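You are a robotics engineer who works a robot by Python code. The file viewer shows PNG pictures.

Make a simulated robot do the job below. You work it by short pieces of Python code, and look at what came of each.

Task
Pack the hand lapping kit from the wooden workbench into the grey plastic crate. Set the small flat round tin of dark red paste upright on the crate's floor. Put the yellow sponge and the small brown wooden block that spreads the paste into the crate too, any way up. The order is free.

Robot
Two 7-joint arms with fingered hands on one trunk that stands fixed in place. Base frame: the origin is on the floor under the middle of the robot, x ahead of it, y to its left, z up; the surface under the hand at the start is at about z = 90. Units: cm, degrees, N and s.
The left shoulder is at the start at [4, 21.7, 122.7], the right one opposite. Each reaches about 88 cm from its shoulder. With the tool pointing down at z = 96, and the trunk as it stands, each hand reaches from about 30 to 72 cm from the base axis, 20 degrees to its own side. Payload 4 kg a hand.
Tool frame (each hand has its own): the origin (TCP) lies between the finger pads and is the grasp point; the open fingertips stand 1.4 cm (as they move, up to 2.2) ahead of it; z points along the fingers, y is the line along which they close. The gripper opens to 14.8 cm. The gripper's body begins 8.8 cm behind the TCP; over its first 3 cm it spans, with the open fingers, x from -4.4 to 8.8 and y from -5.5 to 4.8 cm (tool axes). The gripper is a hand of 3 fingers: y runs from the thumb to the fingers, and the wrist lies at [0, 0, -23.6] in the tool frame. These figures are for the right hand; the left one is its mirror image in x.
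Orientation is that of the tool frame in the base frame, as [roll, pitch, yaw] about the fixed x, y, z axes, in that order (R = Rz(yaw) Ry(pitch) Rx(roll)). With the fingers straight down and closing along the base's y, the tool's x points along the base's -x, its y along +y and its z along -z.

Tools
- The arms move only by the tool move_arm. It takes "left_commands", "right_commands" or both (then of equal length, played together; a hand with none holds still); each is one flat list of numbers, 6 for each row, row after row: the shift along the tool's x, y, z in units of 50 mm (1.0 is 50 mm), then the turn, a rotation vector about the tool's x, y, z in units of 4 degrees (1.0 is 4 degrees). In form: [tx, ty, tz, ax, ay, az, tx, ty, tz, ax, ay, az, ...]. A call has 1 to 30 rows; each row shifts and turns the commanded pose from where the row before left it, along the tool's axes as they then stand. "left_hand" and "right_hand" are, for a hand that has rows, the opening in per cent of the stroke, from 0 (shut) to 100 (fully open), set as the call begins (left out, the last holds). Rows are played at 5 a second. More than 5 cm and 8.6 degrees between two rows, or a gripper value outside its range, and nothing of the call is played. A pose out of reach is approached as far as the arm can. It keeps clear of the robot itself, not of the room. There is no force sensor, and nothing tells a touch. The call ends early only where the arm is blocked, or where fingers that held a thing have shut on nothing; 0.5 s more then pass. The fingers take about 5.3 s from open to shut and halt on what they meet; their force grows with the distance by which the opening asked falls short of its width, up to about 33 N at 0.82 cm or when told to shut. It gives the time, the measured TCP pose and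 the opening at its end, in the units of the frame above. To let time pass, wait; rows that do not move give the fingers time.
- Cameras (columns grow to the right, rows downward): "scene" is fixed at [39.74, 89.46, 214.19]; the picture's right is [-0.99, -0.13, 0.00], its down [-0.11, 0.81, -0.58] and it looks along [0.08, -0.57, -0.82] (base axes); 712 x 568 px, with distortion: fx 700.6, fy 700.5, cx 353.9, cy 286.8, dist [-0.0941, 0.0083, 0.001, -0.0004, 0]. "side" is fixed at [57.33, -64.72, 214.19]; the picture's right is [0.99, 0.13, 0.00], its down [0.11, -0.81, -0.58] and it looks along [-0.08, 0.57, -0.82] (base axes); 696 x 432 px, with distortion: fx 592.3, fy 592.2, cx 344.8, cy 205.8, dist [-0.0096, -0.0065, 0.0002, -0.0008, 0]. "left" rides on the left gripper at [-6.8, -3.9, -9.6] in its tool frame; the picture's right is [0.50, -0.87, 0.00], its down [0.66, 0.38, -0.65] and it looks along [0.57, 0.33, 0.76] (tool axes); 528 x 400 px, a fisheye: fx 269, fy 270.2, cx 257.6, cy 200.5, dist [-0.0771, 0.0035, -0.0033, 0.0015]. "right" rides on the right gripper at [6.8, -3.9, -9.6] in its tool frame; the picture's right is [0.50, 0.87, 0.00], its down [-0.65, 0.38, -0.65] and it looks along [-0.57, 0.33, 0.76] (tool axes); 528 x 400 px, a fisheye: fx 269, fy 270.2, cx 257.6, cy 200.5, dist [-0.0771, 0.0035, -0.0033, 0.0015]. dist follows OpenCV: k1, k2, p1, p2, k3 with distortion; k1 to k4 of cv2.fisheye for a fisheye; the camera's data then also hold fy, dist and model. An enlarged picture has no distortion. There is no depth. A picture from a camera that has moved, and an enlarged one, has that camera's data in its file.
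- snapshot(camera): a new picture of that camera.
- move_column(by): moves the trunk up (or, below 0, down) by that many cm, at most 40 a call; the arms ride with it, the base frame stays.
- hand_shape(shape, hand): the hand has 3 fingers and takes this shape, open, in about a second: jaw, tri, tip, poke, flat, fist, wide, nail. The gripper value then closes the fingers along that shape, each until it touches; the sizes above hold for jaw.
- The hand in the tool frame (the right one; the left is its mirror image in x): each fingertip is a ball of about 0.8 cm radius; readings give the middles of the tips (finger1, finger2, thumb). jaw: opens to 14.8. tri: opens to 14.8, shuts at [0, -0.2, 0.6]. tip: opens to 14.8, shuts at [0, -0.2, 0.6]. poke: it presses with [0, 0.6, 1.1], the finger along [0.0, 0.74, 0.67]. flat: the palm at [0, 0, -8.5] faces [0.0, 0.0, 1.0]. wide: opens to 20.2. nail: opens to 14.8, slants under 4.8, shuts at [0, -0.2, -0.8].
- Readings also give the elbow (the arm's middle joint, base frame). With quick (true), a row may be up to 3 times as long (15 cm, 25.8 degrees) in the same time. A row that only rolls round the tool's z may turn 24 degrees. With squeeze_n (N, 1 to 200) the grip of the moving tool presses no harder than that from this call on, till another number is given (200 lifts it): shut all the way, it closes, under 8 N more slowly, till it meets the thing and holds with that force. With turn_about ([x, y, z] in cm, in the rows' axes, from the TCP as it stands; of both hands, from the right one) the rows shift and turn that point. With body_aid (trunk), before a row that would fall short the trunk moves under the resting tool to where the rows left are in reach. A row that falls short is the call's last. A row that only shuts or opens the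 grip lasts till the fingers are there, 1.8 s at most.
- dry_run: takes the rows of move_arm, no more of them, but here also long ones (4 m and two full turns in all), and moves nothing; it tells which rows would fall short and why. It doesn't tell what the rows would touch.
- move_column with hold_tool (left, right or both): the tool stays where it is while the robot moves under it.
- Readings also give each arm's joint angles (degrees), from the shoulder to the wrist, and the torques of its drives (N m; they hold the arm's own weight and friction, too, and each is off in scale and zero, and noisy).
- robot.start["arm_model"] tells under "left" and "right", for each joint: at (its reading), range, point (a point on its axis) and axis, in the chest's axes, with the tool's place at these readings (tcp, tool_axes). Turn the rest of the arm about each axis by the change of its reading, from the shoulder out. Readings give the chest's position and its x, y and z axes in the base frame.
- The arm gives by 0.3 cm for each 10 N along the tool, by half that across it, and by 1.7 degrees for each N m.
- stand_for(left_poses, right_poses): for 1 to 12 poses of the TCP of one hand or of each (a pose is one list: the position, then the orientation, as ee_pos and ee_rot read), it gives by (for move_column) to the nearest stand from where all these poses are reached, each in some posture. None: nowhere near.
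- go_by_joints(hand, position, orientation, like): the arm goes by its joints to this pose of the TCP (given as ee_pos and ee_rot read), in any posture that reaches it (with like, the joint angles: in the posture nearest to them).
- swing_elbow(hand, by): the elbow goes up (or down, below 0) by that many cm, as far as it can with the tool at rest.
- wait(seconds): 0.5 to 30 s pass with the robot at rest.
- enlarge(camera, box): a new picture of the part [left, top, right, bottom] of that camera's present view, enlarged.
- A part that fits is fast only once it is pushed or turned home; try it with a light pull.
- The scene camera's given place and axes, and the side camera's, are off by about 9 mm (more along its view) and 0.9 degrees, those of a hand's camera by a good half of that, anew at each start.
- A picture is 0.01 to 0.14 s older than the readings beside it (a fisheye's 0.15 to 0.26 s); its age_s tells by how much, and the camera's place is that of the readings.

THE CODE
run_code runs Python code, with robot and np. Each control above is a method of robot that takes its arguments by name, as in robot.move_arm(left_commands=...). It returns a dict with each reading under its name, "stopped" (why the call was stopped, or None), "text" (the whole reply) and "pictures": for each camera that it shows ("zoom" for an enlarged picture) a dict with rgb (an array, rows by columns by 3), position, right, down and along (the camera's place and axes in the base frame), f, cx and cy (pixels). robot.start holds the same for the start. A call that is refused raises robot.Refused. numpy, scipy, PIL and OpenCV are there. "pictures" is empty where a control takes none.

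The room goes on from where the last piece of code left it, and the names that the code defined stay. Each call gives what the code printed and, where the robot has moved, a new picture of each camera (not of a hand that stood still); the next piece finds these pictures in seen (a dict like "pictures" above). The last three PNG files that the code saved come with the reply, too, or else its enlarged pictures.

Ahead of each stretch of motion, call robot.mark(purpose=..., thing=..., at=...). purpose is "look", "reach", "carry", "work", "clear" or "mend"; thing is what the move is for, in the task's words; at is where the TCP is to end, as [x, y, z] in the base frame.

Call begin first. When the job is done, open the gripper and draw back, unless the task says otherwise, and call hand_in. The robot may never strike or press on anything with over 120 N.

Request:
begin()

```text
The code runs in /workdir/runs/start0.
time_s: 0.0
left_ee_pos: [30.55, 23.22, 137.47]
left_ee_rot: [-179.9, -0.1, -180.0]
left_grip_width: 14.76
left_shape: jaw
left_fingertips: [[-7.1, 4.15, 0.66], [7.17, 4.15, 0.61], [0.01, -8.22, 0.65]]
left_joint angles: [149.6, 43.3, -95.5, 99.8, -103.6, 153.9, -88.6]
left_joint torques: [9.43, -6.27, 4.65, -3.08, 0.01, 0.01, -0.06]
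left_elbow: [18.75, 44.36, 147.29]
right_ee_pos: [31.33, 0.43, 137.12]
right_ee_rot: [-179.9, -0.1, -180.0]
right_grip_width: 14.76
right_shape: jaw
right_fingertips: [[7.1, 4.04, 0.63], [-7.09, 4.06, 0.59], [0.0, -8.18, 0.68]]
right_joint angles: [130.8, 8.4, -68.2, 85.8, -111.5, 152.7, 121.2]
right_joint torques: [13.04, 1.96, 3.29, -2.64, 0.02, 0.06, -0.25]
right_elbow: [31.12, -24.26, 147.49]
trunk travel left (down, up): [-39.8, 10.8]
chest position: [0.33, -0.01, 122.59]
chest axes: [[1.0, 0.0, -0.0035], [0.0, 1.0, -0.0011], [0.0035, 0.0011, 1.0]]
at 0 s; pictures: scene, right, left, side
```

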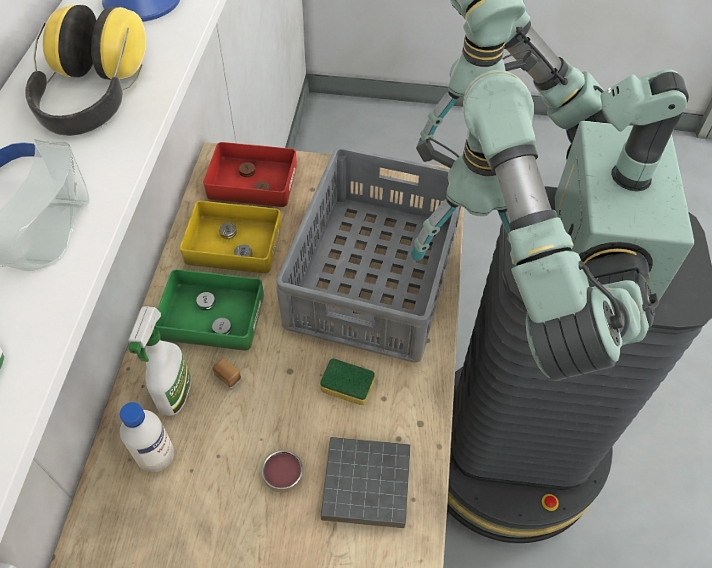

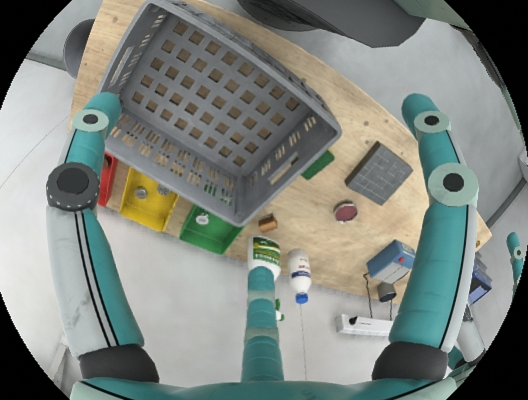

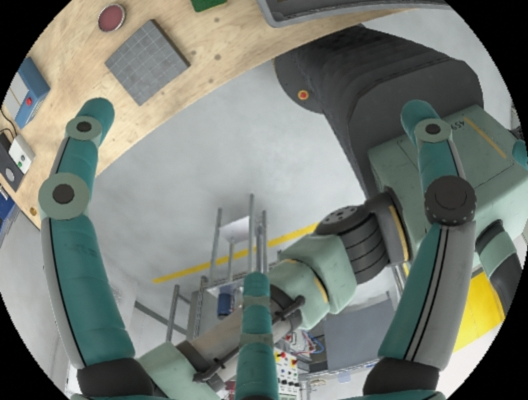

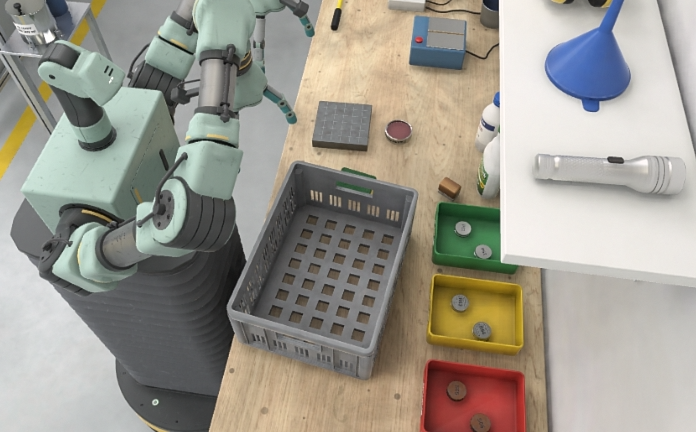

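```python
import numpy as np, cv2
from PIL import Image
S=robot.start
print(S.keys())
for k,p in S['pictures'].items():
    print(k,{a:b for a,b in p.items() if a!='rgb'})
print(S['arm_model'])
z1=robot.enlarge(camera='scene',box=[190,330,420,530])
z2=robot.enlarge(camera='side',box=[320,100,480,220])
print(z1['text'])
print({a:b for a,b in z1['pictures']['zoom'].items() if a!='rgb'})
```

```text
dict_keys(['stopped', 'text', 'time_s', 'left_ee_pos', 'left_ee_rot', 'left_grip_width', 'left_shape', 'left_fingertips', 'left_joint angles', 'left_joint torques', 'left_elbow', 'right_ee_pos', 'right_ee_rot', 'right_grip_width', 'right_shape', 'right_fingertips', 'right_joint angles', 'right_joint torques', 'right_elbow', 'trunk travel left (down, up)', 'chest position', 'chest axes', 'pictures', 'arm_model'])
scene {'position': array([ 39.74,  89.46, 214.19]), 'right': array([-0.991 , -0.1336,  0.    ]), 'down': array([-0.1092,  0.8098, -0.5764]), 'along': array([ 0.077 , -0.5713, -0.8171]), 'f': 700.6, 'cx': 353.9, 'cy': 286.8, 'fy': 700.5, 'dist': array([-0.0941,  0.0083,  0.001 , -0.0004,  0.    ]), 'model': 'radial', 'age_s': 0.053}
right {'position': array([ 24.72,  -3.28, 146.79]), 'right': array([-5.007e-01,  8.657e-01, -2.000e-04]), 'down': array([0.6552, 0.3791, 0.6535]), 'along': array([ 0.5658,  0.3271, -0.757 ]), 'f': 269.0, 'cx': 257.6, 'cy': 200.5, 'fy': 270.2, 'dist': array([-0.0771,  0.0035, -0.0033,  0.0015]), 'model': 'fisheye', 'age_s': 0.21}
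left {'position': array([ 37.35,  19.25, 147.18]), 'right': array([-0.5007, -0.8657,  0.001 ]), 'down': array([-0.654 ,  0.379 ,  0.6547]), 'along': array([-0.5671,  0.3272, -0.7559]), 'f': 269.0, 'cx': 257.6, 'cy': 200.5, 'fy': 270.2, 'dist': array([-0.0771,  0.0035, -0.0033,  0.0015]), 'model': 'fisheye', 'age_s': 0.241}
side {'position': array([ 57.33, -64.72, 214.19]), 'right': array([0.9909, 0.1344, 0.    ]), 'down': array([ 0.1099, -0.8103, -0.5757]), 'along': array([-0.0773,  0.5704, -0.8177]), 'f': 592.3, 'cx': 344.8, 'cy': 205.8, 'fy': 592.2, 'dist': array([-0.0096, -0.0065,  0.0002, -0.0008,  0.    ]), 'model': 'radial', 'age_s': 0.091}
{'left': {'at': [149.57, 43.25, -95.51, 99.84, -103.56, 153.92, -88.55], 'range': [[-66.0, 170.0], [-23.0, 147.0], [-147.0, 147.0], [2.0, 144.0], [-164.0, 164.0], [-164.0, 164.0], [-172.0, 172.0]], 'point': [[3.58, 14.5, 0.11], [3.58, 21.52, 0.12], [7.59, 29.02, 7.02], [18.25, 44.33, 24.75], [22.73, 38.6, 30.67], [29.48, 22.88, 38.69], [29.52, 22.89, 33.19]], 'axis': [[0.0, -1.0, -0.0011], [-0.864, -0.0006, 0.5035], [-0.3667, -0.6845, -0.6301], [0.8269, 0.0705, -0.5579], [-0.3574, 0.8318, -0.4246], [0.0188, 0.8652, 0.5012], [-0.0059, -0.001, 1.0]], 'slides': [False, False, False, False, False, False, False], 'tcp': [29.62, 22.91, 15.13], 'tool_axes': [[-1.0, -0.0001, -0.0059], [-0.0002, 1.0, 0.001], [0.0059, 0.001, -1.0]]}, 'right': {'at': [130.75, 8.41, -68.18, 85.83, -111.54, 152.72, 121.17], 'range': [[-66.0, 170.0], [-23.0, 147.0], [-147.0, 147.0], [2.0, 144.0], [-164.0, 164.0], [-164.0, 164.0], [-172.0, 172.0]], 'point': [[3.58, -14.78, 0.08], [3.58, -21.8, 0.07], [11.76, -23.41, 7.17], [30.44, -24.41, 24.86], [31.95, -17.01, 30.43], [30.32, 0.09, 38.3], [30.35, 0.09, 32.8]], 'axis': [[0.0, -1.0, -0.0011], [0.6554, 0.0009,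 -0.7553], [0.7472, -0.147, 0.6482], [-0.6495, -0.3685, 0.6651], [-0.0863, 0.9048, 0.417], [-0.4452, 0.7416, -0.5019], [0.006, 0.0013, -1.0]], 'slides': [False, False, False, False, False, False, False], 'tcp': [30.46, 0.12, 14.73], 'tool_axes': [[-1.0, 0.0001, -0.006], [0.0001, 1.0, 0.0013], [0.006, 0.0013, -1.0]]}}
2.80 times; it has an f, cx and cy of its own
{'position': array([ 39.74,  89.46, 214.19]), 'right': array([-0.991 , -0.1336,  0.    ]), 'down': array([-0.1092,  0.8098, -0.5764]), 'along': array([ 0.077 , -0.5713, -0.8171]), 'f': 1962.5, 'cx': 495.3, 'cy': -121.2, 'age_s': 0.053}
at 0 s; pictures: 002_zoom.png, 003_zoom.png
```

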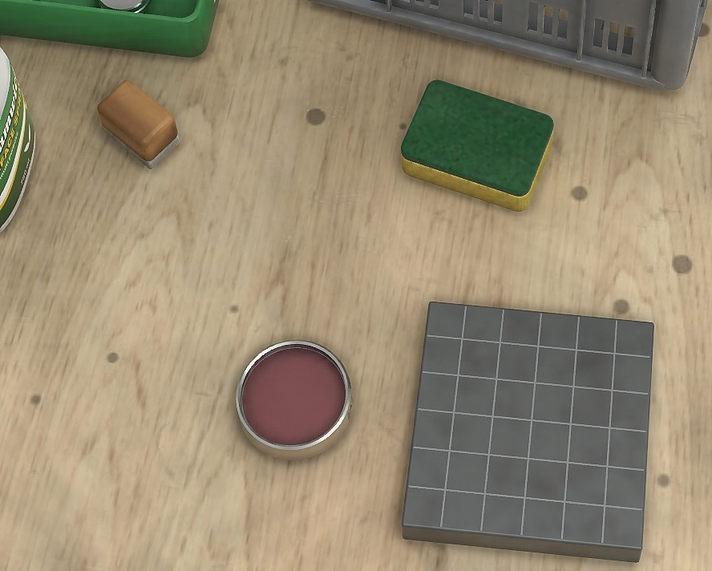

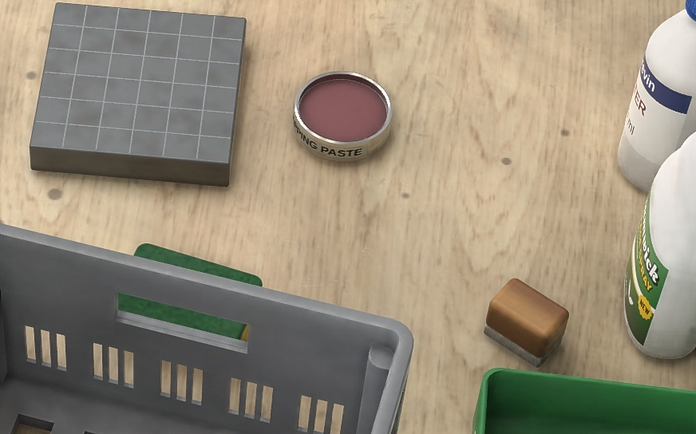

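```python
def ray(p,u,v):
    f=p['f']; fy=p.get('fy',f)
    K=np.array([[f,0,p['cx']],[0,fy,p['cy']],[0,0,1.]])
    pt=np.array([[[u,v]]],float)
    if p.get('model')=='fisheye':
        x,y=cv2.fisheye.undistortPoints(pt,K,np.array(p['dist'],float))[0,0]
    elif 'dist' in p:
        x,y=cv2.undistortPoints(pt,K,np.array(p['dist'],float))[0,0]
    else:
        x,y=(u-p['cx'])/f,(v-p['cy'])/fy
    d=np.array(p['right'])*x+np.array(p['down'])*y+np.array(p['along'])
    return np.array(p['position'],float),d/np.linalg.norm(d)
def onz(p,u,v,z):
    o,d=ray(p,u,v); return o+d*(z-o[2])/d[2]
def tri(*obs):
    A=np.zeros((3,3));b=np.zeros(3);rs=[]
    for p,u,v in obs:
        o,d=ray(p,u,v);M=np.eye(3)-np.outer(d,d);A+=M;b+=M@o;rs.append((o,M))
    X=np.linalg.solve(A,b)
    return X,[round(float(np.linalg.norm(M@(X-o))),2) for o,M in rs]
def proj(p,X):
    X=np.atleast_2d(np.array(X,float))-np.array(p['position'])
    c=np.stack([X@np.array(p['right']),X@np.array(p['down']),X@np.array(p['along'])],1)
    f=p['f']; fy=p.get('fy',f)
    K=np.array([[f,0,p['cx']],[0,fy,p['cy']],[0,0,1.]])
    if p.get('model')=='fisheye':
        return cv2.fisheye.projectPoints(c[None],np.zeros(3),np.zeros(3),K,np.array(p['dist'],float))[0][0]
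    return cv2.projectPoints(c,np.zeros(3),np.zeros(3),K,np.array(p.get('dist',np.zeros(5)),float))[0][:,0]
np.set_printoptions(precision=2,suppress=True,linewidth=150)
A=z1['pictures']['zoom'];B=z2['pictures']['zoom']
for n,a,b in [('knot1',(234,309),(405,195)),('knot2',(112,357),(506,161)),('knot3',(35,399),(565,132)),('knot4',(621,306),(54,193)),('knot5',(664,480),(31,75)),
 ('plate c1',(430,302),(229,165)),('plate c2',(654,323),(29,148)),('plate c3',(641,547),(56,2)),('plate c4',(404,525),(246,17)),('tin',(294,395),(343,106)),]:
    print(n,*tri((A,*a),(B,*b)))
zb1=robot.enlarge(camera='scene',box=[180,335,280,415])['pictures']['zoom']
zb2=robot.enlarge(camera='side',box=[400,155,500,217])['pictures']['zoom']
zr=robot.enlarge(camera='right',box=[240,120,420,256])['pictures']['zoom']
```

```text
knot1 [63.11 40.55 91.57] [0.67, 0.67]
knot2 [70.37 44.9  91.61] [0.59, 0.59]
knot3 [74.63 48.36 91.7 ] [0.51, 0.51]
knot4 [37.46 36.92 91.82] [0.96, 0.96]
knot5 [33.75 48.21 92.11] [0.88, 0.88]
plate c1 [50.01 39.39 94.2 ] [0.75, 0.75]
plate c2 [35.31 38.87 94.33] [0.92, 0.92]
plate c3 [34.94 53.41 95.02] [0.84, 0.84]
plate c4 [49.49 54.02 94.83] [0.58, 0.58]
tin [57.73 46.63 93.94] [0.61, 0.61]
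at 0 s; pictures: 004_zoom.png, 005_zoom.png, 006_zoom.png
```

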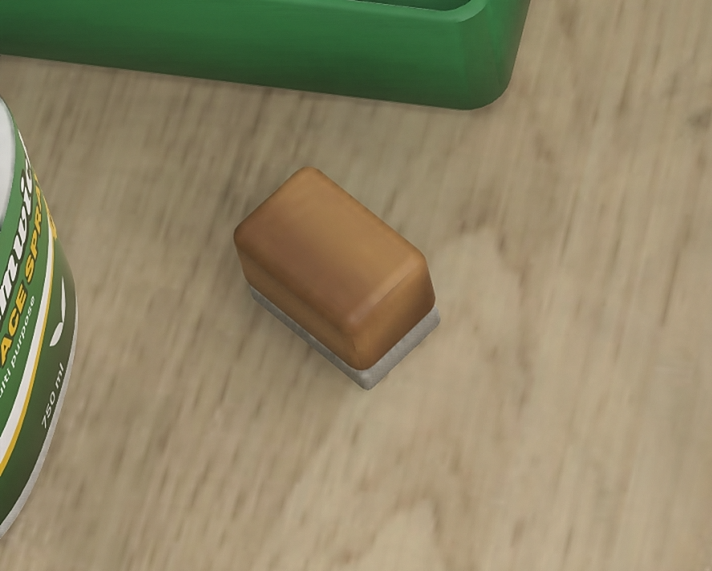

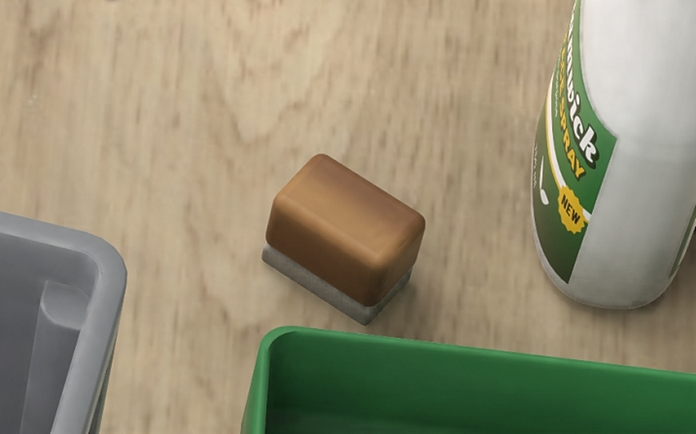

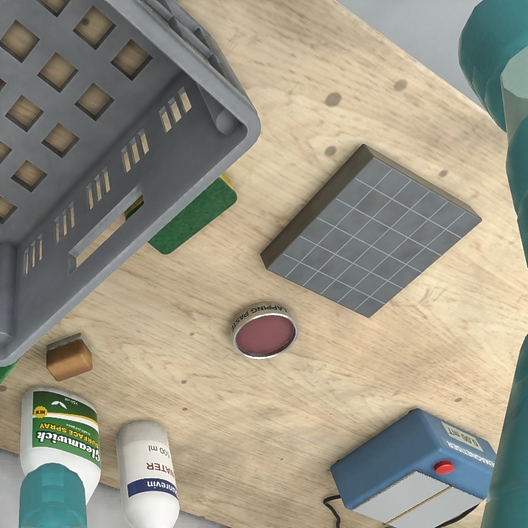

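```python
zl=robot.enlarge(camera='left',box=[80,0,280,130])['pictures']['zoom']
zr2=robot.enlarge(camera='right',box=[90,0,350,240])['pictures']['zoom']
zc1=robot.enlarge(camera='scene',box=[260,135,480,375])['pictures']['zoom']
for p in (zl,zr,zr2,zc1): print({a:b for a,b in p.items() if a!='rgb'},p['rgb'].shape)
```

```text
{'position': array([ 37.35,  19.25, 147.18]), 'right': array([-0.5 , -0.87,  0.  ]), 'down': array([-0.65,  0.38,  0.65]), 'along': array([-0.57,  0.33, -0.76]), 'f': 380.5, 'cx': 485.6, 'cy': 588.0, 'age_s': 0.241} (528, 528, 3)
{'position': array([ 24.72,  -3.28, 146.79]), 'right': array([-0.5 ,  0.87, -0.  ]), 'down': array([0.66, 0.38, 0.65]), 'along': array([ 0.57,  0.33, -0.76]), 'f': 642.2, 'cx': 43.5, 'cy': 303.0, 'age_s': 0.21} (528, 528, 3)
{'position': array([ 24.72,  -3.28, 146.79]), 'right': array([-0.5 ,  0.87, -0.  ]), 'down': array([0.66, 0.38, 0.65]), 'along': array([ 0.57,  0.33, -0.76]), 'f': 322.6, 'cx': 368.3, 'cy': 454.6, 'age_s': 0.21} (528, 528, 3)
{'position': array([ 39.74,  89.46, 214.19]), 'right': array([-0.99, -0.13,  0.  ]), 'down': array([-0.11,  0.81, -0.58]), 'along': array([ 0.08, -0.57, -0.82]), 'f': 1655.2, 'cx': 317.3, 'cy': 361.6, 'age_s': 0.053} (571, 712, 3)
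at 0 s; pictures: 007_zoom.png, 008_zoom.png, 009_zoom.png
```

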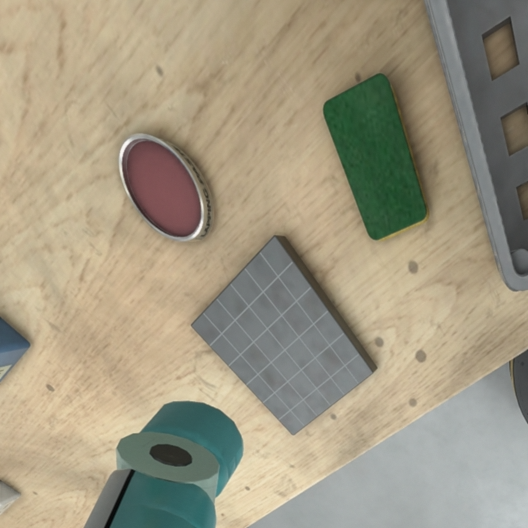

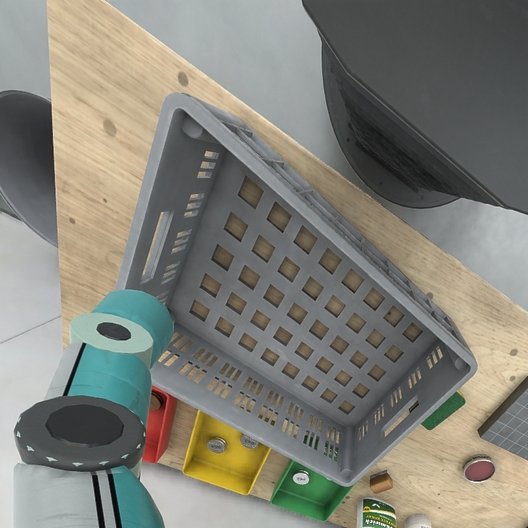

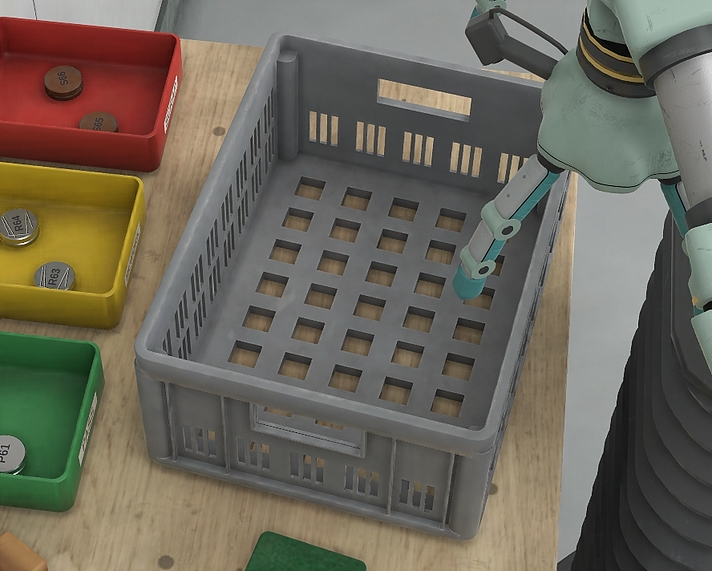

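```python
zc2=robot.enlarge(camera='side',box=[210,150,440,390])['pictures']['zoom']
zs1=robot.enlarge(camera='scene',box=[100,295,260,485])['pictures']['zoom']
zs2=robot.enlarge(camera='right',box=[225,200,335,330])['pictures']['zoom']
```

```text
at 0 s; pictures: 010_zoom.png, 011_zoom.png, 012_zoom.png
```

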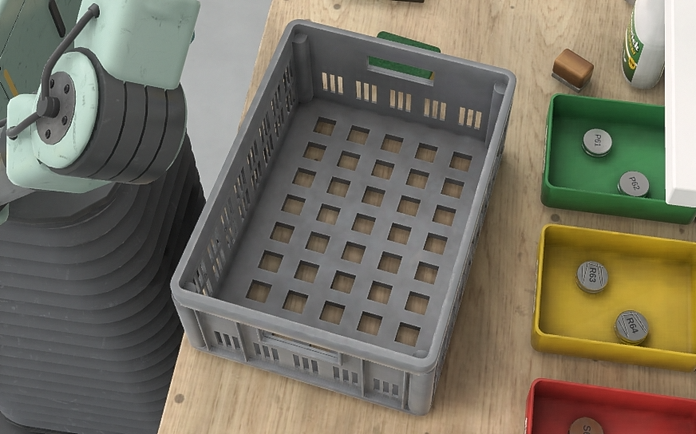

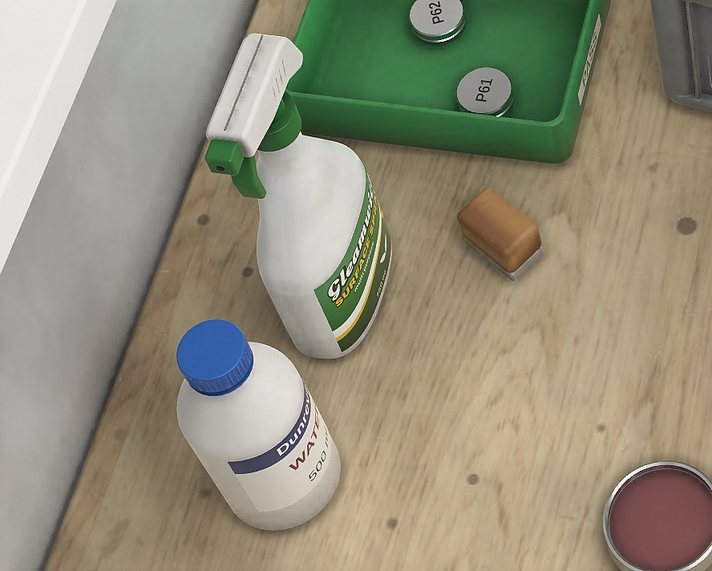

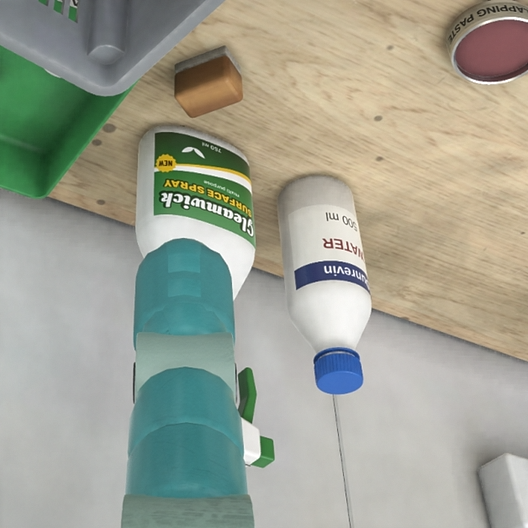

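```python
from scipy.optimize import least_squares
from scipy.spatial.transform import Rotation as Rot
pics={'A':(A,'scene'),'B':(B,'side'),'zl':(zl,'left'),'zr':(zr,'right'),'zr2':(zr2,'right'),'zc1':(zc1,'scene'),'zc2':(zc2,'side'),'zs1':(zs1,'scene'),'zs2':(zs2,'right'),'zb1':(zb1,'scene'),'zb2':(zb2,'side')}
obs={
'k1':dict(A=(234,309),B=(405,195),zl=(159,71)),
'k2':dict(A=(112,357),B=(506,161),zr=(208,399)),
'k3':dict(A=(35,399),B=(565,132)),
'k4':dict(A=(621,306),B=(54,193),zl=(379,342),zr=(331,151)),
'k5':dict(A=(664,480),B=(31,75),zl=(334,417),zr=(437,152)),
'k6':dict(A=(682,264),zl=(420,356),zr=(333,99)),
'k7':dict(A=(579,193),zl=(412,267)),
'k8':dict(zl=(412,402),zr=(400,85)),
'p1':dict(A=(430,302),B=(229,165),zl=(275,236),zr=(267,268)),
'p2':dict(A=(654,323),B=(29,148),zl=(374,371),zr=(374,156)),
'p3':dict(A=(641,547),B=(56,2),zl=(294,434),zr=(482,219)),
'p4':dict(A=(404,525),B=(246,17),zl=(191,325),zr=(369,317)),
'tin':dict(A=(294,395),B=(343,106),zl=(162,187),zr=(265,335)),
'h1':dict(zc2=(325,126),zr2=(412,331)),
'h2':dict(zc2=(461,161),zr2=(346,407)),
'h3':dict(zc2=(259,291),zr2=(251,190)),
'h4':dict(zc2=(407,334),zr2=(200,311),zc1=(310,188)),
'd63':dict(zc1=(55,275),zc2=(592,275)),
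'd64':dict(zc1=(18,225),zc2=(632,326),zr2=(216,444)),
'd61':dict(zs1=(484,90),zc2=(597,141),zr2=(302,478)),
}
cams=['scene','side','left','right']
def corr(p,c):
    # c: 3 translation + 3 rotvec(deg), in camera axes
    M=np.stack([p['right'],p['down'],p['along']],1)
    M2=M@Rot.from_rotvec(np.radians(c[3:])).as_matrix()
    q=dict(p);q['position']=np.array(p['position'])+M@c[:3];q['right'],q['down'],q['along']=M2.T
    return q
def ba():
    names=list(obs)
    X0=np.array([tri(*[(pics[k][0],*uv) for k,uv in obs[n].items()])[0] for n in names])
    def res(x):
        C=dict(zip(cams,x[:24].reshape(4,6)));zt,zp,zh=x[24:27];X=x[27:].reshape(-1,3)
        r=[]
        for c in cams:
            s=1 if c in('scene','side') else .55
            r+=list(C[c][:3]/(np.array([.5,.5,.8])*s))+list(C[c][3:]/(.55*s))
        P={k:corr(p,C[c]) for k,(p,c) in pics.items()}
        for n,Xi in zip(names,X):
            for k,uv in obs[n].items():
                r+=list((proj(P[k],Xi)[0]-uv)/1.5)
            if n[0]=='k': r.append((Xi[2]-zt)/.03)
            if n[0]=='p': r.append((Xi[2]-zp)/.03)
            if n[0]=='h': r.append((Xi[2]-zh)/.05)
        return np.array(r)
    s=least_squares(res,np.r_[np.zeros(24),90,93,91,X0.ravel()],loss='soft_l1')
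    C=dict(zip(cams,s.x[:24].reshape(4,6)))
    cov=np.linalg.inv(s.jac.T@s.jac);sd=np.sqrt(np.diag(cov))
    print(s.cost,np.abs(s.fun).max(),C,s.x[24:27],sd[24:27])
    for n,X,d in zip(names,s.x[27:].reshape(-1,3),sd[27:].reshape(-1,3)):print(n,X,d)
    return C,s.x[24:27]
C,(zt,zp,zh)=ba()
P={k:corr(p,C[c]) for k,(p,c) in pics.items()}
```

```text
114.97110705306972 18.364661400185582 {'scene': array([ 0.15, -0.5 , -0.34,  0.36,  0.69, -0.  ]), 'side': array([-0.88, -0.02, -0.24, -0.79,  0.28, -0.23]), 'left': array([-0.05,  0.03,  0.52, -0.11,  0.16, -0.22]), 'right': array([-0.12,  0.15,  1.05, -0.01,  0.01,  0.13])} [90.61 93.25 93.64] [0.64 0.62 1.08]
k1 [62.53 38.58 90.61] [0.4  0.43 0.64]
k2 [69.85 42.98 90.61] [0.42 0.46 0.64]
k3 [74.16 46.41 90.61] [0.44 0.48 0.64]
k4 [36.74 35.01 90.61] [0.35 0.39 0.64]
k5 [32.96 46.35 90.61] [0.36 0.44 0.64]
k6 [32.98 31.41 90.61] [0.35 0.38 0.64]
k7 [40.44 27.03 90.61] [0.35 0.38 0.64]
k8 [29.16 35.62 90.61] [0.37 0.41 0.64]
p1 [49.31 37.49 93.25] [0.35 0.4  0.62]
p2 [34.6  36.96 93.25] [0.35 0.4  0.62]
p3 [34.19 51.64 93.26] [0.36 0.46 0.62]
p4 [48.86 52.22 93.26] [0.36 0.46 0.62]
tin [57.19 44.7  92.71] [0.38 0.44 0.64]
h1 [38.68 12.09 93.64] [0.42 0.77 1.09]
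h2 [57.34  8.99 93.64] [0.45 0.73 1.09]
h3 [ 34.28 -14.8   93.65] [0.78 0.61 1.09]
h4 [ 52.78 -17.27  93.65] [0.47 0.73 1.09]
d63 [75.31 -4.5  92.18] [0.48 0.41 0.7 ]
d64 [ 80.34 -10.36  91.73] [0.51 0.43 0.72]
d61 [75.51 15.51 92.12] [0.45 0.42 0.67]
at 0 s; pictures: none, as the robot has not moved
```

```python
for n in obs:
    X,e=tri(*[(P[k],*uv) for k,uv in obs[n].items()])
    print(n,X,{k:(proj(P[k],X)[0]-uv).round(1).tolist() for k,uv in obs[n].items()})
im=zr2['rgb'];Image.fromarray(im).resize((1056,1056),Image.LANCZOS).save('a.png')
```

```text
k1 [62.55 38.59 90.55] {'A': [0.1, 0.2], 'B': [0.3, -0.4], 'zl': [0.4, -0.3]}
k2 [69.26 43.93 92.17] {'A': [1.7, 5.9], 'B': [-4.4, -25.0], 'zr': [-16.1, -7.3]}
k3 [74.17 46.4  90.58] {'A': [-0.6, -0.2], 'B': [-0.4, 0.2]}
k4 [36.73 34.99 90.73] {'A': [0.9, -0.5], 'B': [1.9, -0.6], 'zl': [-0.1, -0.1], 'zr': [0.3, -1.1]}
k5 [32.69 46.29 89.61] {'A': [3.7, 4.1], 'B': [-2.8, 9.7], 'zl': [3.7, -1.2], 'zr': [4.4, 12.3]}
k6 [32.98 31.42 90.71] {'A': [-0.7, -0.3], 'zl': [-0.1, -0.5], 'zr': [1.1, -0.6]}
k7 [40.44 27.06 90.75] {'A': [0.1, -0.1], 'zl': [-0.1, -0.0]}
k8 [29.13 35.61 90.69] {'zl': [-0.1, -0.7], 'zr': [1.1, -0.4]}
p1 [49.32 37.52 93.18] {'A': [0.7, 0.7], 'B': [-0.1, -1.5], 'zl': [0.1, -0.4], 'zr': [-1.3, -0.2]}
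p2 [34.61 36.95 93.24] {'A': [-0.2, -1.2], 'B': [1.9, -0.6], 'zl': [-0.4, 0.8], 'zr': [-0.1, -1.7]}
p3 [34.19 51.61 93.33] {'A': [0.7, -0.6], 'B': [0.6, 1.9], 'zl': [-0.6, 0.5], 'zr': [0.4, 0.3]}
p4 [48.86 52.21 93.28] {'A': [-0.8, 0.2], 'B': [-1.3, 1.0], 'zl': [0.0, 0.6], 'zr': [-0.5, 0.9]}
tin [57.18 44.66 92.64] {'A': [-0.3, -0.6], 'B': [-0.3, 1.5], 'zl': [1.0, 3.7], 'zr': [-1.3, 1.3]}
h1 [38.67 13.07 91.82] {'zc2': [0.8, -0.7], 'zr2': [-0.2, -0.9]}
h2 [57.6  10.42 91.39] {'zc2': [0.9, -1.1], 'zr2': [-0.4, -0.9]}
h3 [ 34.43 -14.2   95.53] {'zc2': [-6.9, 2.4], 'zr2': [1.3, 9.2]}
h4 [ 52.7  -16.89  94.21] {'zc2': [-6.6, 4.7], 'zr2': [2.8, 6.6], 'zc1': [-0.0, -0.7]}
d63 [75.3  -4.51 92.18] {'zc1': [0.5, -0.1], 'zc2': [0.4, 0.1]}
d64 [ 80.31 -10.09  91.57] {'zc1': [0.0, 3.7], 'zc2': [-0.3, -2.0], 'zr2': [-2.7, -0.2]}
d61 [76.21 13.21 93.25] {'zs1': [-4.4, -37.7], 'zc2': [7.1, 10.5], 'zr2': [16.7, -2.2]}
at 0 s; pictures: a.png
```

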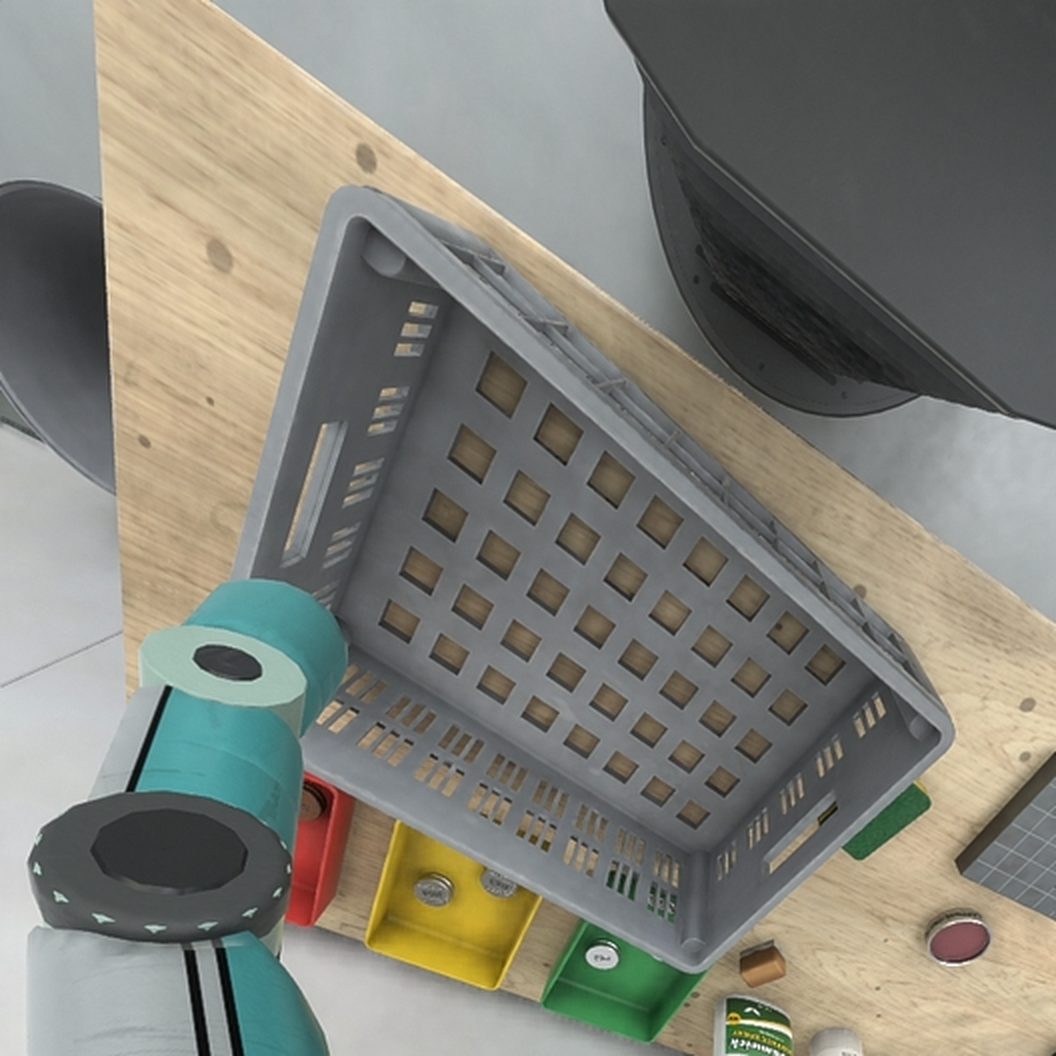

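```python
obs['k2'].pop('zr');obs['k5'].pop('zr')
obs['k3']['zr']=(208,399)
obs['h3']=dict(zc2=(259,291),zr2=(279.5,216))
obs['h4']=dict(zc2=(407,334),zr2=(224,326),zc1=(298,219))
obs['h5']=dict(zr2=(200,310.5),zc1=(310,188))
obs['d61']=dict(zs1=(484,90),zc2=(597,141))
obs['d62']=dict(zs1=(436,14),zc2=(633,183),zr2=(301,478))
C,(zt,zp,zh)=ba()
P={k:corr(p,C[c]) for k,(p,c) in pics.items()}
print('block top corners')
for a,b in [((309,168),(384,267)),((236,236),(423,219)),((352,325),(321,155)),((425,258),(276,203))]:
    print(*tri((P['zb1'],*a),(P['zb2'],*b)))
print('block base',[onz(P['zb1'],*a,zt) for a in [(250,293),(368,391),(440,321)]],[onz(P['zb2'],*a,zt) for a in [(262,259),(366,325),(410,277)]])
print('sponge top corners')
for a,b in [((432,78),(385,70)),((557,115),(430,217)),((527,198),(372,243)),((399,157),(321,102))]:
    print(*tri((P['A'],*a),(P['zl'],*b)))
print('sponge base',[onz(P['A'],*a,zt) for a in [(401,171),(523,213)]])
print('tin rim',[onz(P['A'],*a,92.6) for a in [(236,395),(352,395),(294,340),(294,450)]])
print('crate rim')
for o in [(('zc1',(134,357)),('zc2',(517,72)),('zr2',(349,489))),(('zc1',(494,447)),('zc2',(290,18)),('zr2',(479,368))),(('zc1',(274,32)),('zc2',(436,372))),(('zc2',(168,295)),('zr2',(169,88)))]:
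    print(*tri(*[(P[k],*uv) for k,uv in o]))
print('water cap',*tri((P['zs1'],213,350),(P['zs2'],339,380)))
print('spray nozzle',*tri((P['zs1'],220,168),(P['zs2'],272,452)))
print('spray base',[onz(P['zs1'],*a,zt) for a in [(330,358),(375,315),(391,260)]],[onz(P['zb2'],*a,zt) for a in [(545,275),(600,309),(660,295)]])
print('water base',[onz(P['zs1'],*a,zt) for a in [(280,529),(341,470)]])
Sc=corr(S['pictures']['scene'],C['scene']);Sd=corr(S['pictures']['side'],C['side'])
print('green bin corner',*tri((P['zs1'],565,122),(P['zb2'],270,330)))
# shelf front edge: planes from both cameras
def plane(p,a,b):
    o,d1=ray(p,*a);o,d2=ray(p,*b);n=np.cross(d1,d2);return n/np.linalg.norm(n),o
n1,o1=plane(Sc,(222,0),(0,545))
for uv in [(502,252),(500,20)]:
    o,d=ray(Sd,*uv);print('shelf edge',o+d*(n1@(o1-o))/(n1@d))
```

```text
30.542455802103852 15.614490880536815 {'scene': array([ 0.06, -0.16, -0.38,  0.56,  0.7 ,  0.02]), 'side': array([-0.03, -0.03,  0.26, -0.8 ,  0.04, -0.32]), 'left': array([-0.03,  0.01,  0.33, -0.11,  0.18, -0.16]), 'right': array([-0.1 ,  0.05, -0.01, -0.23, -0.48,  0.12])} [90.63 93.28 91.84] [0.53 0.52 0.58]
k1 [62.64 38.46 90.63] [0.38 0.41 0.53]
k2 [69.93 42.82 90.63] [0.41 0.44 0.53]
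k3 [74.19 46.32 90.63] [0.43 0.46 0.53]
k4 [36.85 34.89 90.64] [0.33 0.37 0.53]
k5 [33.09 46.29 90.63] [0.35 0.41 0.53]
k6 [33.03 31.27 90.63] [0.33 0.37 0.53]
k7 [40.54 26.89 90.64] [0.33 0.37 0.53]
k8 [29.15 35.47 90.63] [0.35 0.39 0.53]
p1 [49.45 37.38 93.28] [0.34 0.39 0.52]
p2 [34.7  36.87 93.28] [0.33 0.38 0.52]
p3 [34.3  51.56 93.28] [0.35 0.43 0.52]
p4 [48.99 52.12 93.28] [0.36 0.44 0.52]
tin [57.32 44.57 92.75] [0.37 0.42 0.54]
h1 [38.81 12.87 91.84] [0.35 0.4  0.58]
h2 [57.74  9.99 91.84] [0.38 0.41 0.58]
h3 [ 34.85 -12.08  91.84] [0.33 0.37 0.58]
h4 [ 53.68 -15.09  91.84] [0.36 0.39 0.58]
d63 [75.39 -4.52 92.51] [0.42 0.42 0.59]
d64 [ 80.4  -10.43  92.11] [0.45 0.43 0.6 ]
d61 [75.56 15.45 92.29] [0.42 0.41 0.56]
h5 [ 53.06 -19.16  91.84] [0.39 0.43 0.58]
d62 [80.48  9.59 92.32] [0.44 0.42 0.57]
block top corners
[72.97 24.16 94.25] [0.11, 0.11]
[74.38 26.54 94.24] [0.03, 0.03]
[70.57 28.86 94.31] [0.05, 0.05]
[69.07 26.52 94.22] [0.05, 0.05]
block base [array([74.55, 26.39, 90.63]), array([70.54, 28.98, 90.63]), array([69.03, 26.56, 90.63])] [array([69.08, 26.6 , 90.63]), array([73.  , 24.16, 90.63]), array([74.52, 26.56, 90.63])]
sponge top corners
[51.77 20.78 93.63] [0.02, 0.02]
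[42.6  22.64 93.73] [0.06, 0.06]
[44.   29.05 93.32] [0.01, 0.01]
[53.31 26.88 92.99] [0.14, 0.14]
sponge base [array([53.12, 26.79, 90.63]), array([44.24, 28.89, 90.63])]
tin rim [array([60.95, 45.03, 92.6 ]), array([53.56, 44.06, 92.6 ]), array([57.95, 40.88, 92.6 ]), array([56.59, 48.1 , 92.6 ])]
crate rim
[ 63.16  14.29 107.5 ] [0.22, 0.17, 0.21]
[ 34.1   18.77 107.19] [0.27, 0.11, 0.37]
[ 57.44 -24.86 106.76] [0.17, 0.17]
[ 28.25 -20.45 107.13] [0.14, 0.14]
water cap [ 81.52  44.32 109.17] [0.06, 0.06]
spray nozzle [ 81.46  37.06 116.58] [0.07, 0.07]
spray base [array([81.1 , 35.98, 90.63]), array([79.02, 32.59, 90.63]), array([79.04, 28.49, 90.63])] [array([79.45, 27.35, 90.63]), array([81.47, 26.09, 90.63]), array([83.65, 27.04, 90.63])]
water base [array([80.95, 47.57, 90.63]), array([78.27, 43.34, 90.63])]
green bin corner [68.73 19.5  96.08] [0.26, 0.26]
shelf edge [ 70.13 -29.9  157.41]
shelf edge [ 70.53  11.49 156.27]
at 0 s; pictures: none, as the robot has not moved
```

```python
from scipy.spatial.transform import Slerp
R0=np.diag([-1.,1,-1])
def Ryaw(th,tilt=0,bearing=0):
    # tool down, turned th about base z; fingers leaned by tilt toward bearing
    b=np.radians(bearing);ax=np.array([np.sin(b),-np.cos(b),0])
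    return Rot.from_rotvec(ax*np.radians(tilt)).as_matrix()@Rot.from_euler('z',th,degrees=True).as_matrix()@R0
def rpy(R): return Rot.from_matrix(R).as_euler('xyz',degrees=True)
def pose(r,h='left'): return np.array(r[h+'_ee_pos'],float),Rot.from_euler('xyz',r[h+'_ee_rot'],degrees=True).as_matrix()
def curve(pts,rad):
    pts=[np.array(p,float) for p in pts];out=[pts[0]]
    for i in range(1,len(pts)-1):
        a,b,c=pts[i-1:i+2];r=rad[i-1] if hasattr(rad,'__len__') else rad
        la,lc=np.linalg.norm(a-b),np.linalg.norm(c-b)
        p=b+(a-b)/la*min(r,la*(.5 if i>1 else .95));q=b+(c-b)/lc*min(r,lc*(.5 if i<len(pts)-2 else .95))
        for t in np.linspace(0,1,25): out.append((1-t)**2*p+2*t*(1-t)*b+t*t*q)
    out.append(pts[-1]);out=np.array(out)
    s=np.r_[0,np.cumsum(np.linalg.norm(np.diff(out,axis=0),axis=1))]
    return out,s
def plan(p0,Ra,pts,Rb,rad=6,vmax=3.6,v0=1.0,v1=0.8,acc=0.7,rspan=(0,1),wmax=7.0):
    out,s=curve([p0]+list(pts),rad);L=s[-1]
    ang=np.degrees(Rot.from_matrix(Ra.T@Rb).magnitude())
    ss=np.linspace(0,L,600)
    def rf(x):
        u=np.clip((x/L-rspan[0])/(rspan[1]-rspan[0]),0,1);return .5*u+.5*u*u*(3-2*u)
    v=np.minimum(vmax,np.minimum(np.sqrt((v0*.6)**2+2*acc*ss),np.sqrt((v1*.6)**2+2*acc*.6*(L-ss))))
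    dr=np.gradient(rf(ss),ss)*ang
    v=np.minimum(v,wmax/np.maximum(dr,1e-6))
    t=np.r_[0,np.cumsum(np.diff(ss)/(.5*(v[1:]+v[:-1])))]
    n=int(np.ceil(t[-1]));sk=np.interp(np.linspace(0,t[-1],n+1)[1:],t,ss)
    sl=Slerp([0,1],Rot.from_matrix([Ra,Rb]))
    return [(np.array([np.interp(x,s,out[:,j]) for j in range(3)]),sl(float(rf(x))).as_matrix()) for x in sk]
def rows(p0,Ra,poses):
    r=[];p,R=p0,Ra
    for q,Q in poses:
        r+=list(R.T@(q-p)/5)+list(np.degrees(Rot.from_matrix(R.T@Q).as_rotvec())/4);p,R=q,Q
    return [float(x) for x in r]
AM=S['arm_model']
def fk(q,h='left',r=S):
    m=AM[h];T=np.eye(4);pts=[]
    for i in range(7):
        a=np.array(m['axis'][i]);a=a/np.linalg.norm(a);p=np.array(m['point'][i])
        pts.append((T@np.r_[p,1])[:3])
        Ri=Rot.from_rotvec(a*np.radians(q[i]-m['at'][i])).as_matrix();Ti=np.eye(4);Ti[:3,:3]=Ri;Ti[:3,3]=p-Ri@p;T=T@Ti
    Cc=np.array(r['chest axes']).T;c=np.array(r['chest position'])
    return c+Cc@(T@np.r_[m['tcp'],1])[:3],Cc@T[:3,:3]@np.array(m['tool_axes']).T,np.array(pts)@Cc.T+c
p0,Ra=pose(S)
tin=np.array([57.3,44.55,92.4])
ps=plan(p0,Ra,[tin+[0,0,20],tin+[0,0,8]],Ryaw(40),rad=12,rspan=(0,.85))
print(len(ps))
d=robot.dry_run(left_commands=rows(p0,Ra,ps));print(d)
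way=[(tin+[0,0,10],Ryaw(40)),(tin,Ryaw(40)),(tin+[0,0,10],Ryaw(40)),(np.array([54,24,113.]),Ryaw(60)),(np.array([52,7,113.]),Ryaw(78)),(np.array([50,-3,100.]),Ryaw(78)),(np.array([50,-3,93.5]),Ryaw(78))]
print(robot.dry_run(left_commands=rows(p0,Ra,way))['text'])
for th in (-62,-2,58,118):
  for tl in (8,11,14):
    way=[(np.array([62,26.5,108.]),Ryaw(th,tl,4)),(np.array([71.8,26.5,93.]),Ryaw(th,tl,4))]
    print(th,tl,robot.dry_run(left_commands=rows(p0,Ra,way))['text'])
```

```text
20
{'stopped': None, 'text': 'every row is in reach\nleft fingertips at the last pose, as now bent (base frame): [[60.0, 52.2, 100.0], [49.2, 43.1, 99.9], [62.5, 38.2, 99.9]]', 'every row is in reach': '', 'left fingertips at the last pose, as now bent (base frame)': [[60.0, 52.2, 100.0], [49.2, 43.1, 99.9], [62.5, 38.2, 99.9]], 'pictures': {}}
every row is in reach
left fingertips at the last pose, as now bent (base frame): [[47.4, 4.7, 93.0], [44.5, -9.2, 93.0], [58.0, -4.8, 93.0]]
-62 8 every row is in reach
left fingertips at the last pose, as now bent (base frame): [[78.7, 22.1, 93.5], [72.1, 34.6, 92.7], [64.7, 22.6, 91.5]]
-62 11 every row is in reach
left fingertips at the last pose, as now bent (base frame): [[78.7, 22.1, 93.8], [72.1, 34.6, 92.8], [64.8, 22.6, 91.1]]
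-62 14 every row is in reach
left fingertips at the last pose, as now bent (base frame): [[78.7, 22.1, 94.2], [72.2, 34.6, 92.8], [64.9, 22.6, 90.8]]
-2 8 left hand would fall short: row 2 (row 2: the arm is stretched; short by 0.3 cm and 0.0 degrees; the last pose is in reach with the trunk moved by -5.0 cm; with body_aid the robot looks for a place from which the rows are in reach)
left fingertips at the last pose, as now bent (base frame): [[79.0, 30.3, 93.6], [64.9, 30.8, 91.6], [71.6, 18.2, 92.4]]
-2 11 every row is in reach
left fingertips at the last pose, as now bent (base frame): [[79.0, 30.3, 94.0], [65.0, 30.8, 91.3], [71.6, 18.2, 92.4]]
-2 14 every row is in reach
left fingertips at the last pose, as now bent (base frame): [[78.9, 30.3, 94.4], [65.2, 30.8, 91.0], [71.6, 18.2, 92.4]]
58 8 every row is in reach
left fingertips at the last pose, as now bent (base frame): [[72.1, 34.6, 92.7], [64.7, 22.6, 91.5], [78.7, 22.1, 93.5]]
58 11 every row is in reach
left fingertips at the last pose, as now bent (base frame): [[72.1, 34.6, 92.8], [64.8, 22.6, 91.1], [78.7, 22.1, 93.8]]
58 14 every row is in reach
left fingertips at the last pose, as now bent (base frame): [[72.2, 34.6, 92.8], [64.9, 22.6, 90.8], [78.7, 22.1, 94.2]]
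118 8 left hand would fall short: row 2 (row 2: the arm is stretched; short by 0.5 cm and 0.0 degrees; the last pose is in reach with the trunk moved by -5.0 cm; with body_aid the robot looks for a place from which the rows are in reach)
left fingertips at the last pose, as now bent (base frame): [[65.0, 30.8, 91.6], [71.6, 18.2, 92.4], [79.0, 30.3, 93.6]]
118 11 every row is in reach
left fingertips at the last pose, as now bent (base frame): [[65.0, 30.8, 91.3], [71.6, 18.2, 92.4], [79.0, 30.3, 94.0]]
118 14 every row is in reach
left fingertips at the last pose, as now bent (base frame): [[65.1, 30.8, 91.0], [71.6, 18.2, 92.4], [78.9, 30.3, 94.4]]
at 0 s; pictures: scene, side
```

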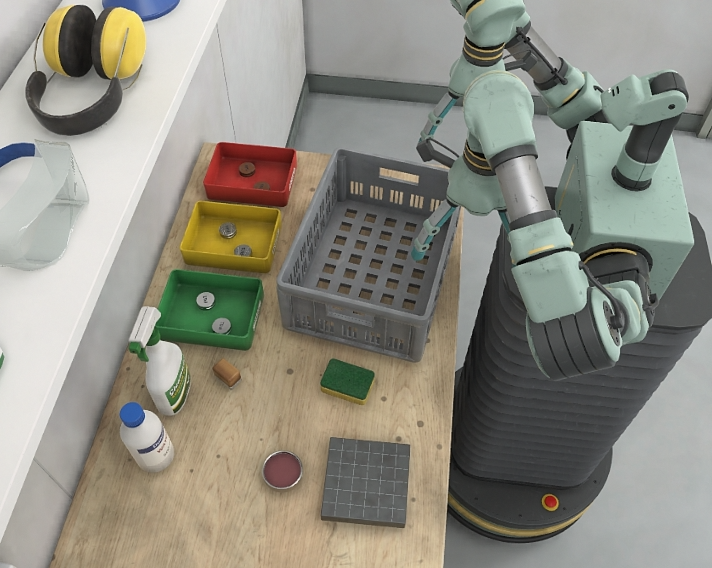

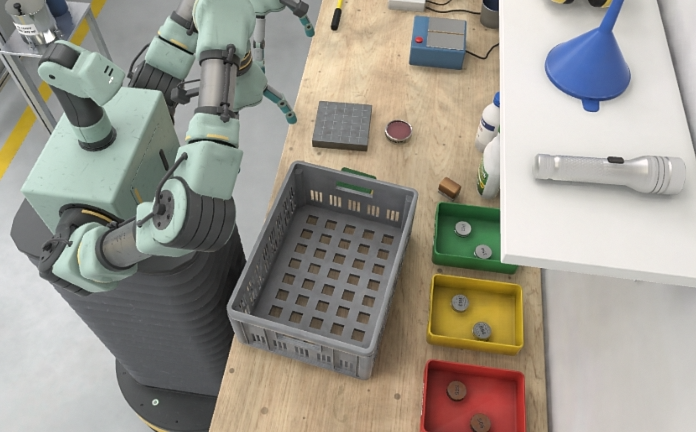

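```python
cmd=[p0.copy(),Ra.copy()]
def go(pts,Rb,hand=None,dry=False,sq=None,**k):
    global last
    ps=plan(cmd[0],cmd[1],pts,Rb,**k);rw=rows(cmd[0],cmd[1],ps)
    d=robot.dry_run(left_commands=rw)
    if dry or 'every row is in reach' not in d['text']:
        print(len(ps),'rows; DRY:',d['text']);return ps
    kw={}
    if hand is not None: kw['left_hand']=hand
    if sq is not None: kw['squeeze_n']=sq
    last=robot.move_arm(left_commands=rw,**kw)
    cmd[0],cmd[1]=ps[-1]
    print(len(ps),'rows; aim',cmd[0],rpy(cmd[1]));print(last['text']);return last
robot.mark(purpose='reach',thing='tin of dark red paste',at=[57.3,44.55,92.4])
r=go([tin+[0,0,19],tin+[0,0,7]],Ryaw(60),hand=68,rad=12,rspan=(0,.88))
```

```text
20 rows; aim [57.3  44.55 99.4 ] [-180.    0. -120.]
time_s: 5.4
left_ee_pos: [57.08, 44.54, 99.57]
left_ee_rot: [-179.6, 0.0, -120.2]
left_grip_width: 9.92
left_shape: jaw
left_fingertips: [[-5.02, 2.9, 0.62], [5.05, 2.89, 0.62], [-0.02, -5.85, 0.57]]
left_joint angles: [94.9, 51.6, -98.0, 66.3, -118.8, 105.2, -48.8]
left_joint torques: [17.59, -0.66, 6.71, -0.09, 0.0, -0.01, 0.01]
left_elbow: [28.9, 48.43, 124.5]
right_ee_pos: [31.3, 0.44, 137.13]
right_ee_rot: [-179.9, -0.1, -180.0]
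right_grip_width: 14.76
right_shape: jaw
right_fingertips: [[7.1, 4.04, 0.63], [-7.09, 4.06, 0.59], [0.0, -8.18, 0.68]]
right_joint angles: [130.6, 8.5, -67.9, 86.3, -111.5, 152.7, 121.6]
right_joint torques: [13.07, 1.84, 3.08, -2.81, 0.06, 0.03, -0.24]
right_elbow: [30.74, -24.56, 147.38]
left joints allow a turn about the tool's z of: [120.0, -240.0]
trunk travel left (down, up): [-39.8, 10.8]
chest position: [0.54, 0.23, 122.77]
chest axes: [[1.0, 0.0, -0.0043], [0.0, 1.0, -0.0017], [0.0043, 0.0017, 1.0]]
at 5 s; pictures: scene, left, side
```

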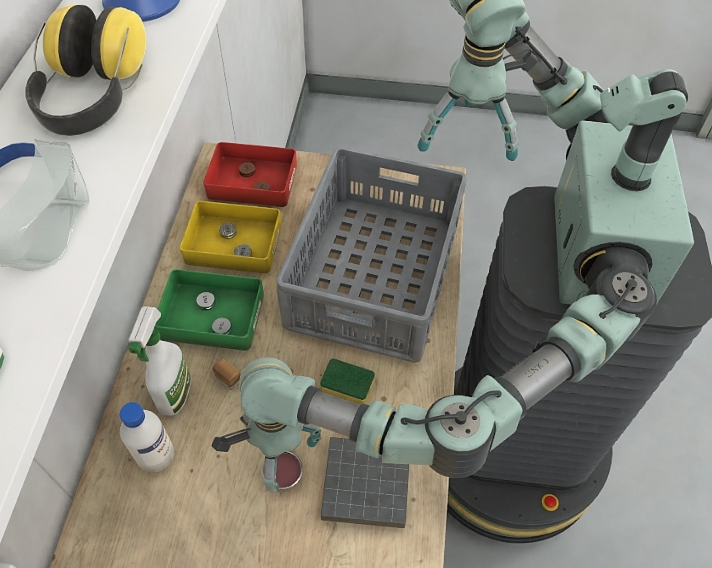

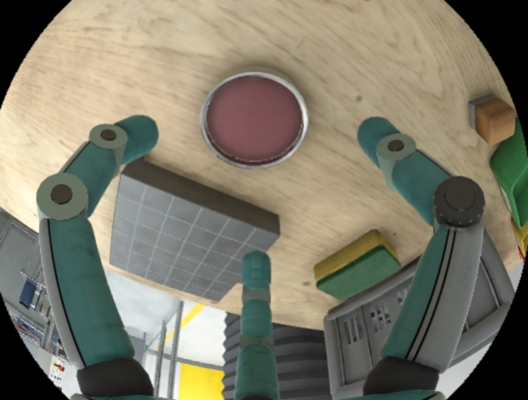

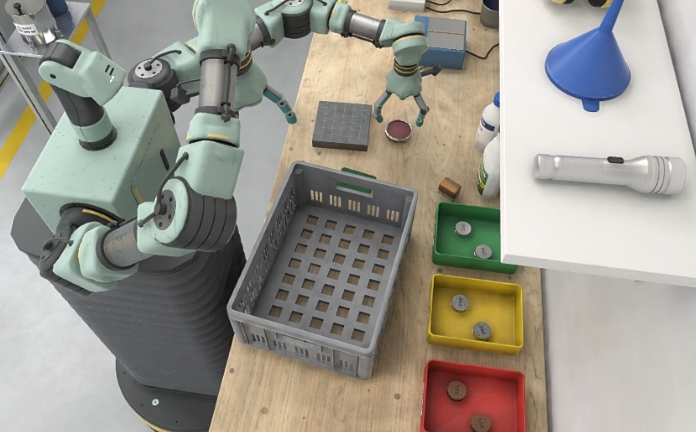

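```python
rr=robot.snapshot(camera='left');L1=rr['pictures']['left'];print(rr['text'])
print({a:b for a,b in L1.items() if a!='rgb'})
l1a=robot.enlarge(camera='left',box=[90,50,410,320])['pictures']['zoom']
s1a=robot.enlarge(camera='side',box=[345,75,455,150])['pictures']['zoom']
c1a=robot.enlarge(camera='scene',box=[215,400,345,504])['pictures']['zoom']
q=corr(l1a,C['left'])
for n in ['k1','p1','p2','p3','p4','tin']:
    X,e=tri(*[(P[k],*uv) for k,uv in obs[n].items()]);print(n,proj(q,X))
```

```text
taken
{'position': array([ 64.06,  48.44, 109.17]), 'right': array([ 0.5 , -0.87,  0.  ]), 'down': array([-0.66, -0.38,  0.65]), 'along': array([-0.56, -0.33, -0.76]), 'f': 269.0, 'cx': 257.6, 'cy': 200.5, 'fy': 270.2, 'dist': array([-0.08,  0.  , -0.  ,  0.  ]), 'model': 'fisheye', 'age_s': 0.227}
k1 [[419.06 169.85]]
p1 [[311.21 341.54]]
p2 [[236.9  424.77]]
p3 [[ 83.99 387.92]]
p4 [[107.48 267.75]]
tin [[282.52 211.22]]
at 5 s; pictures: 032_zoom.png, 033_zoom.png, 034_zoom.png
```

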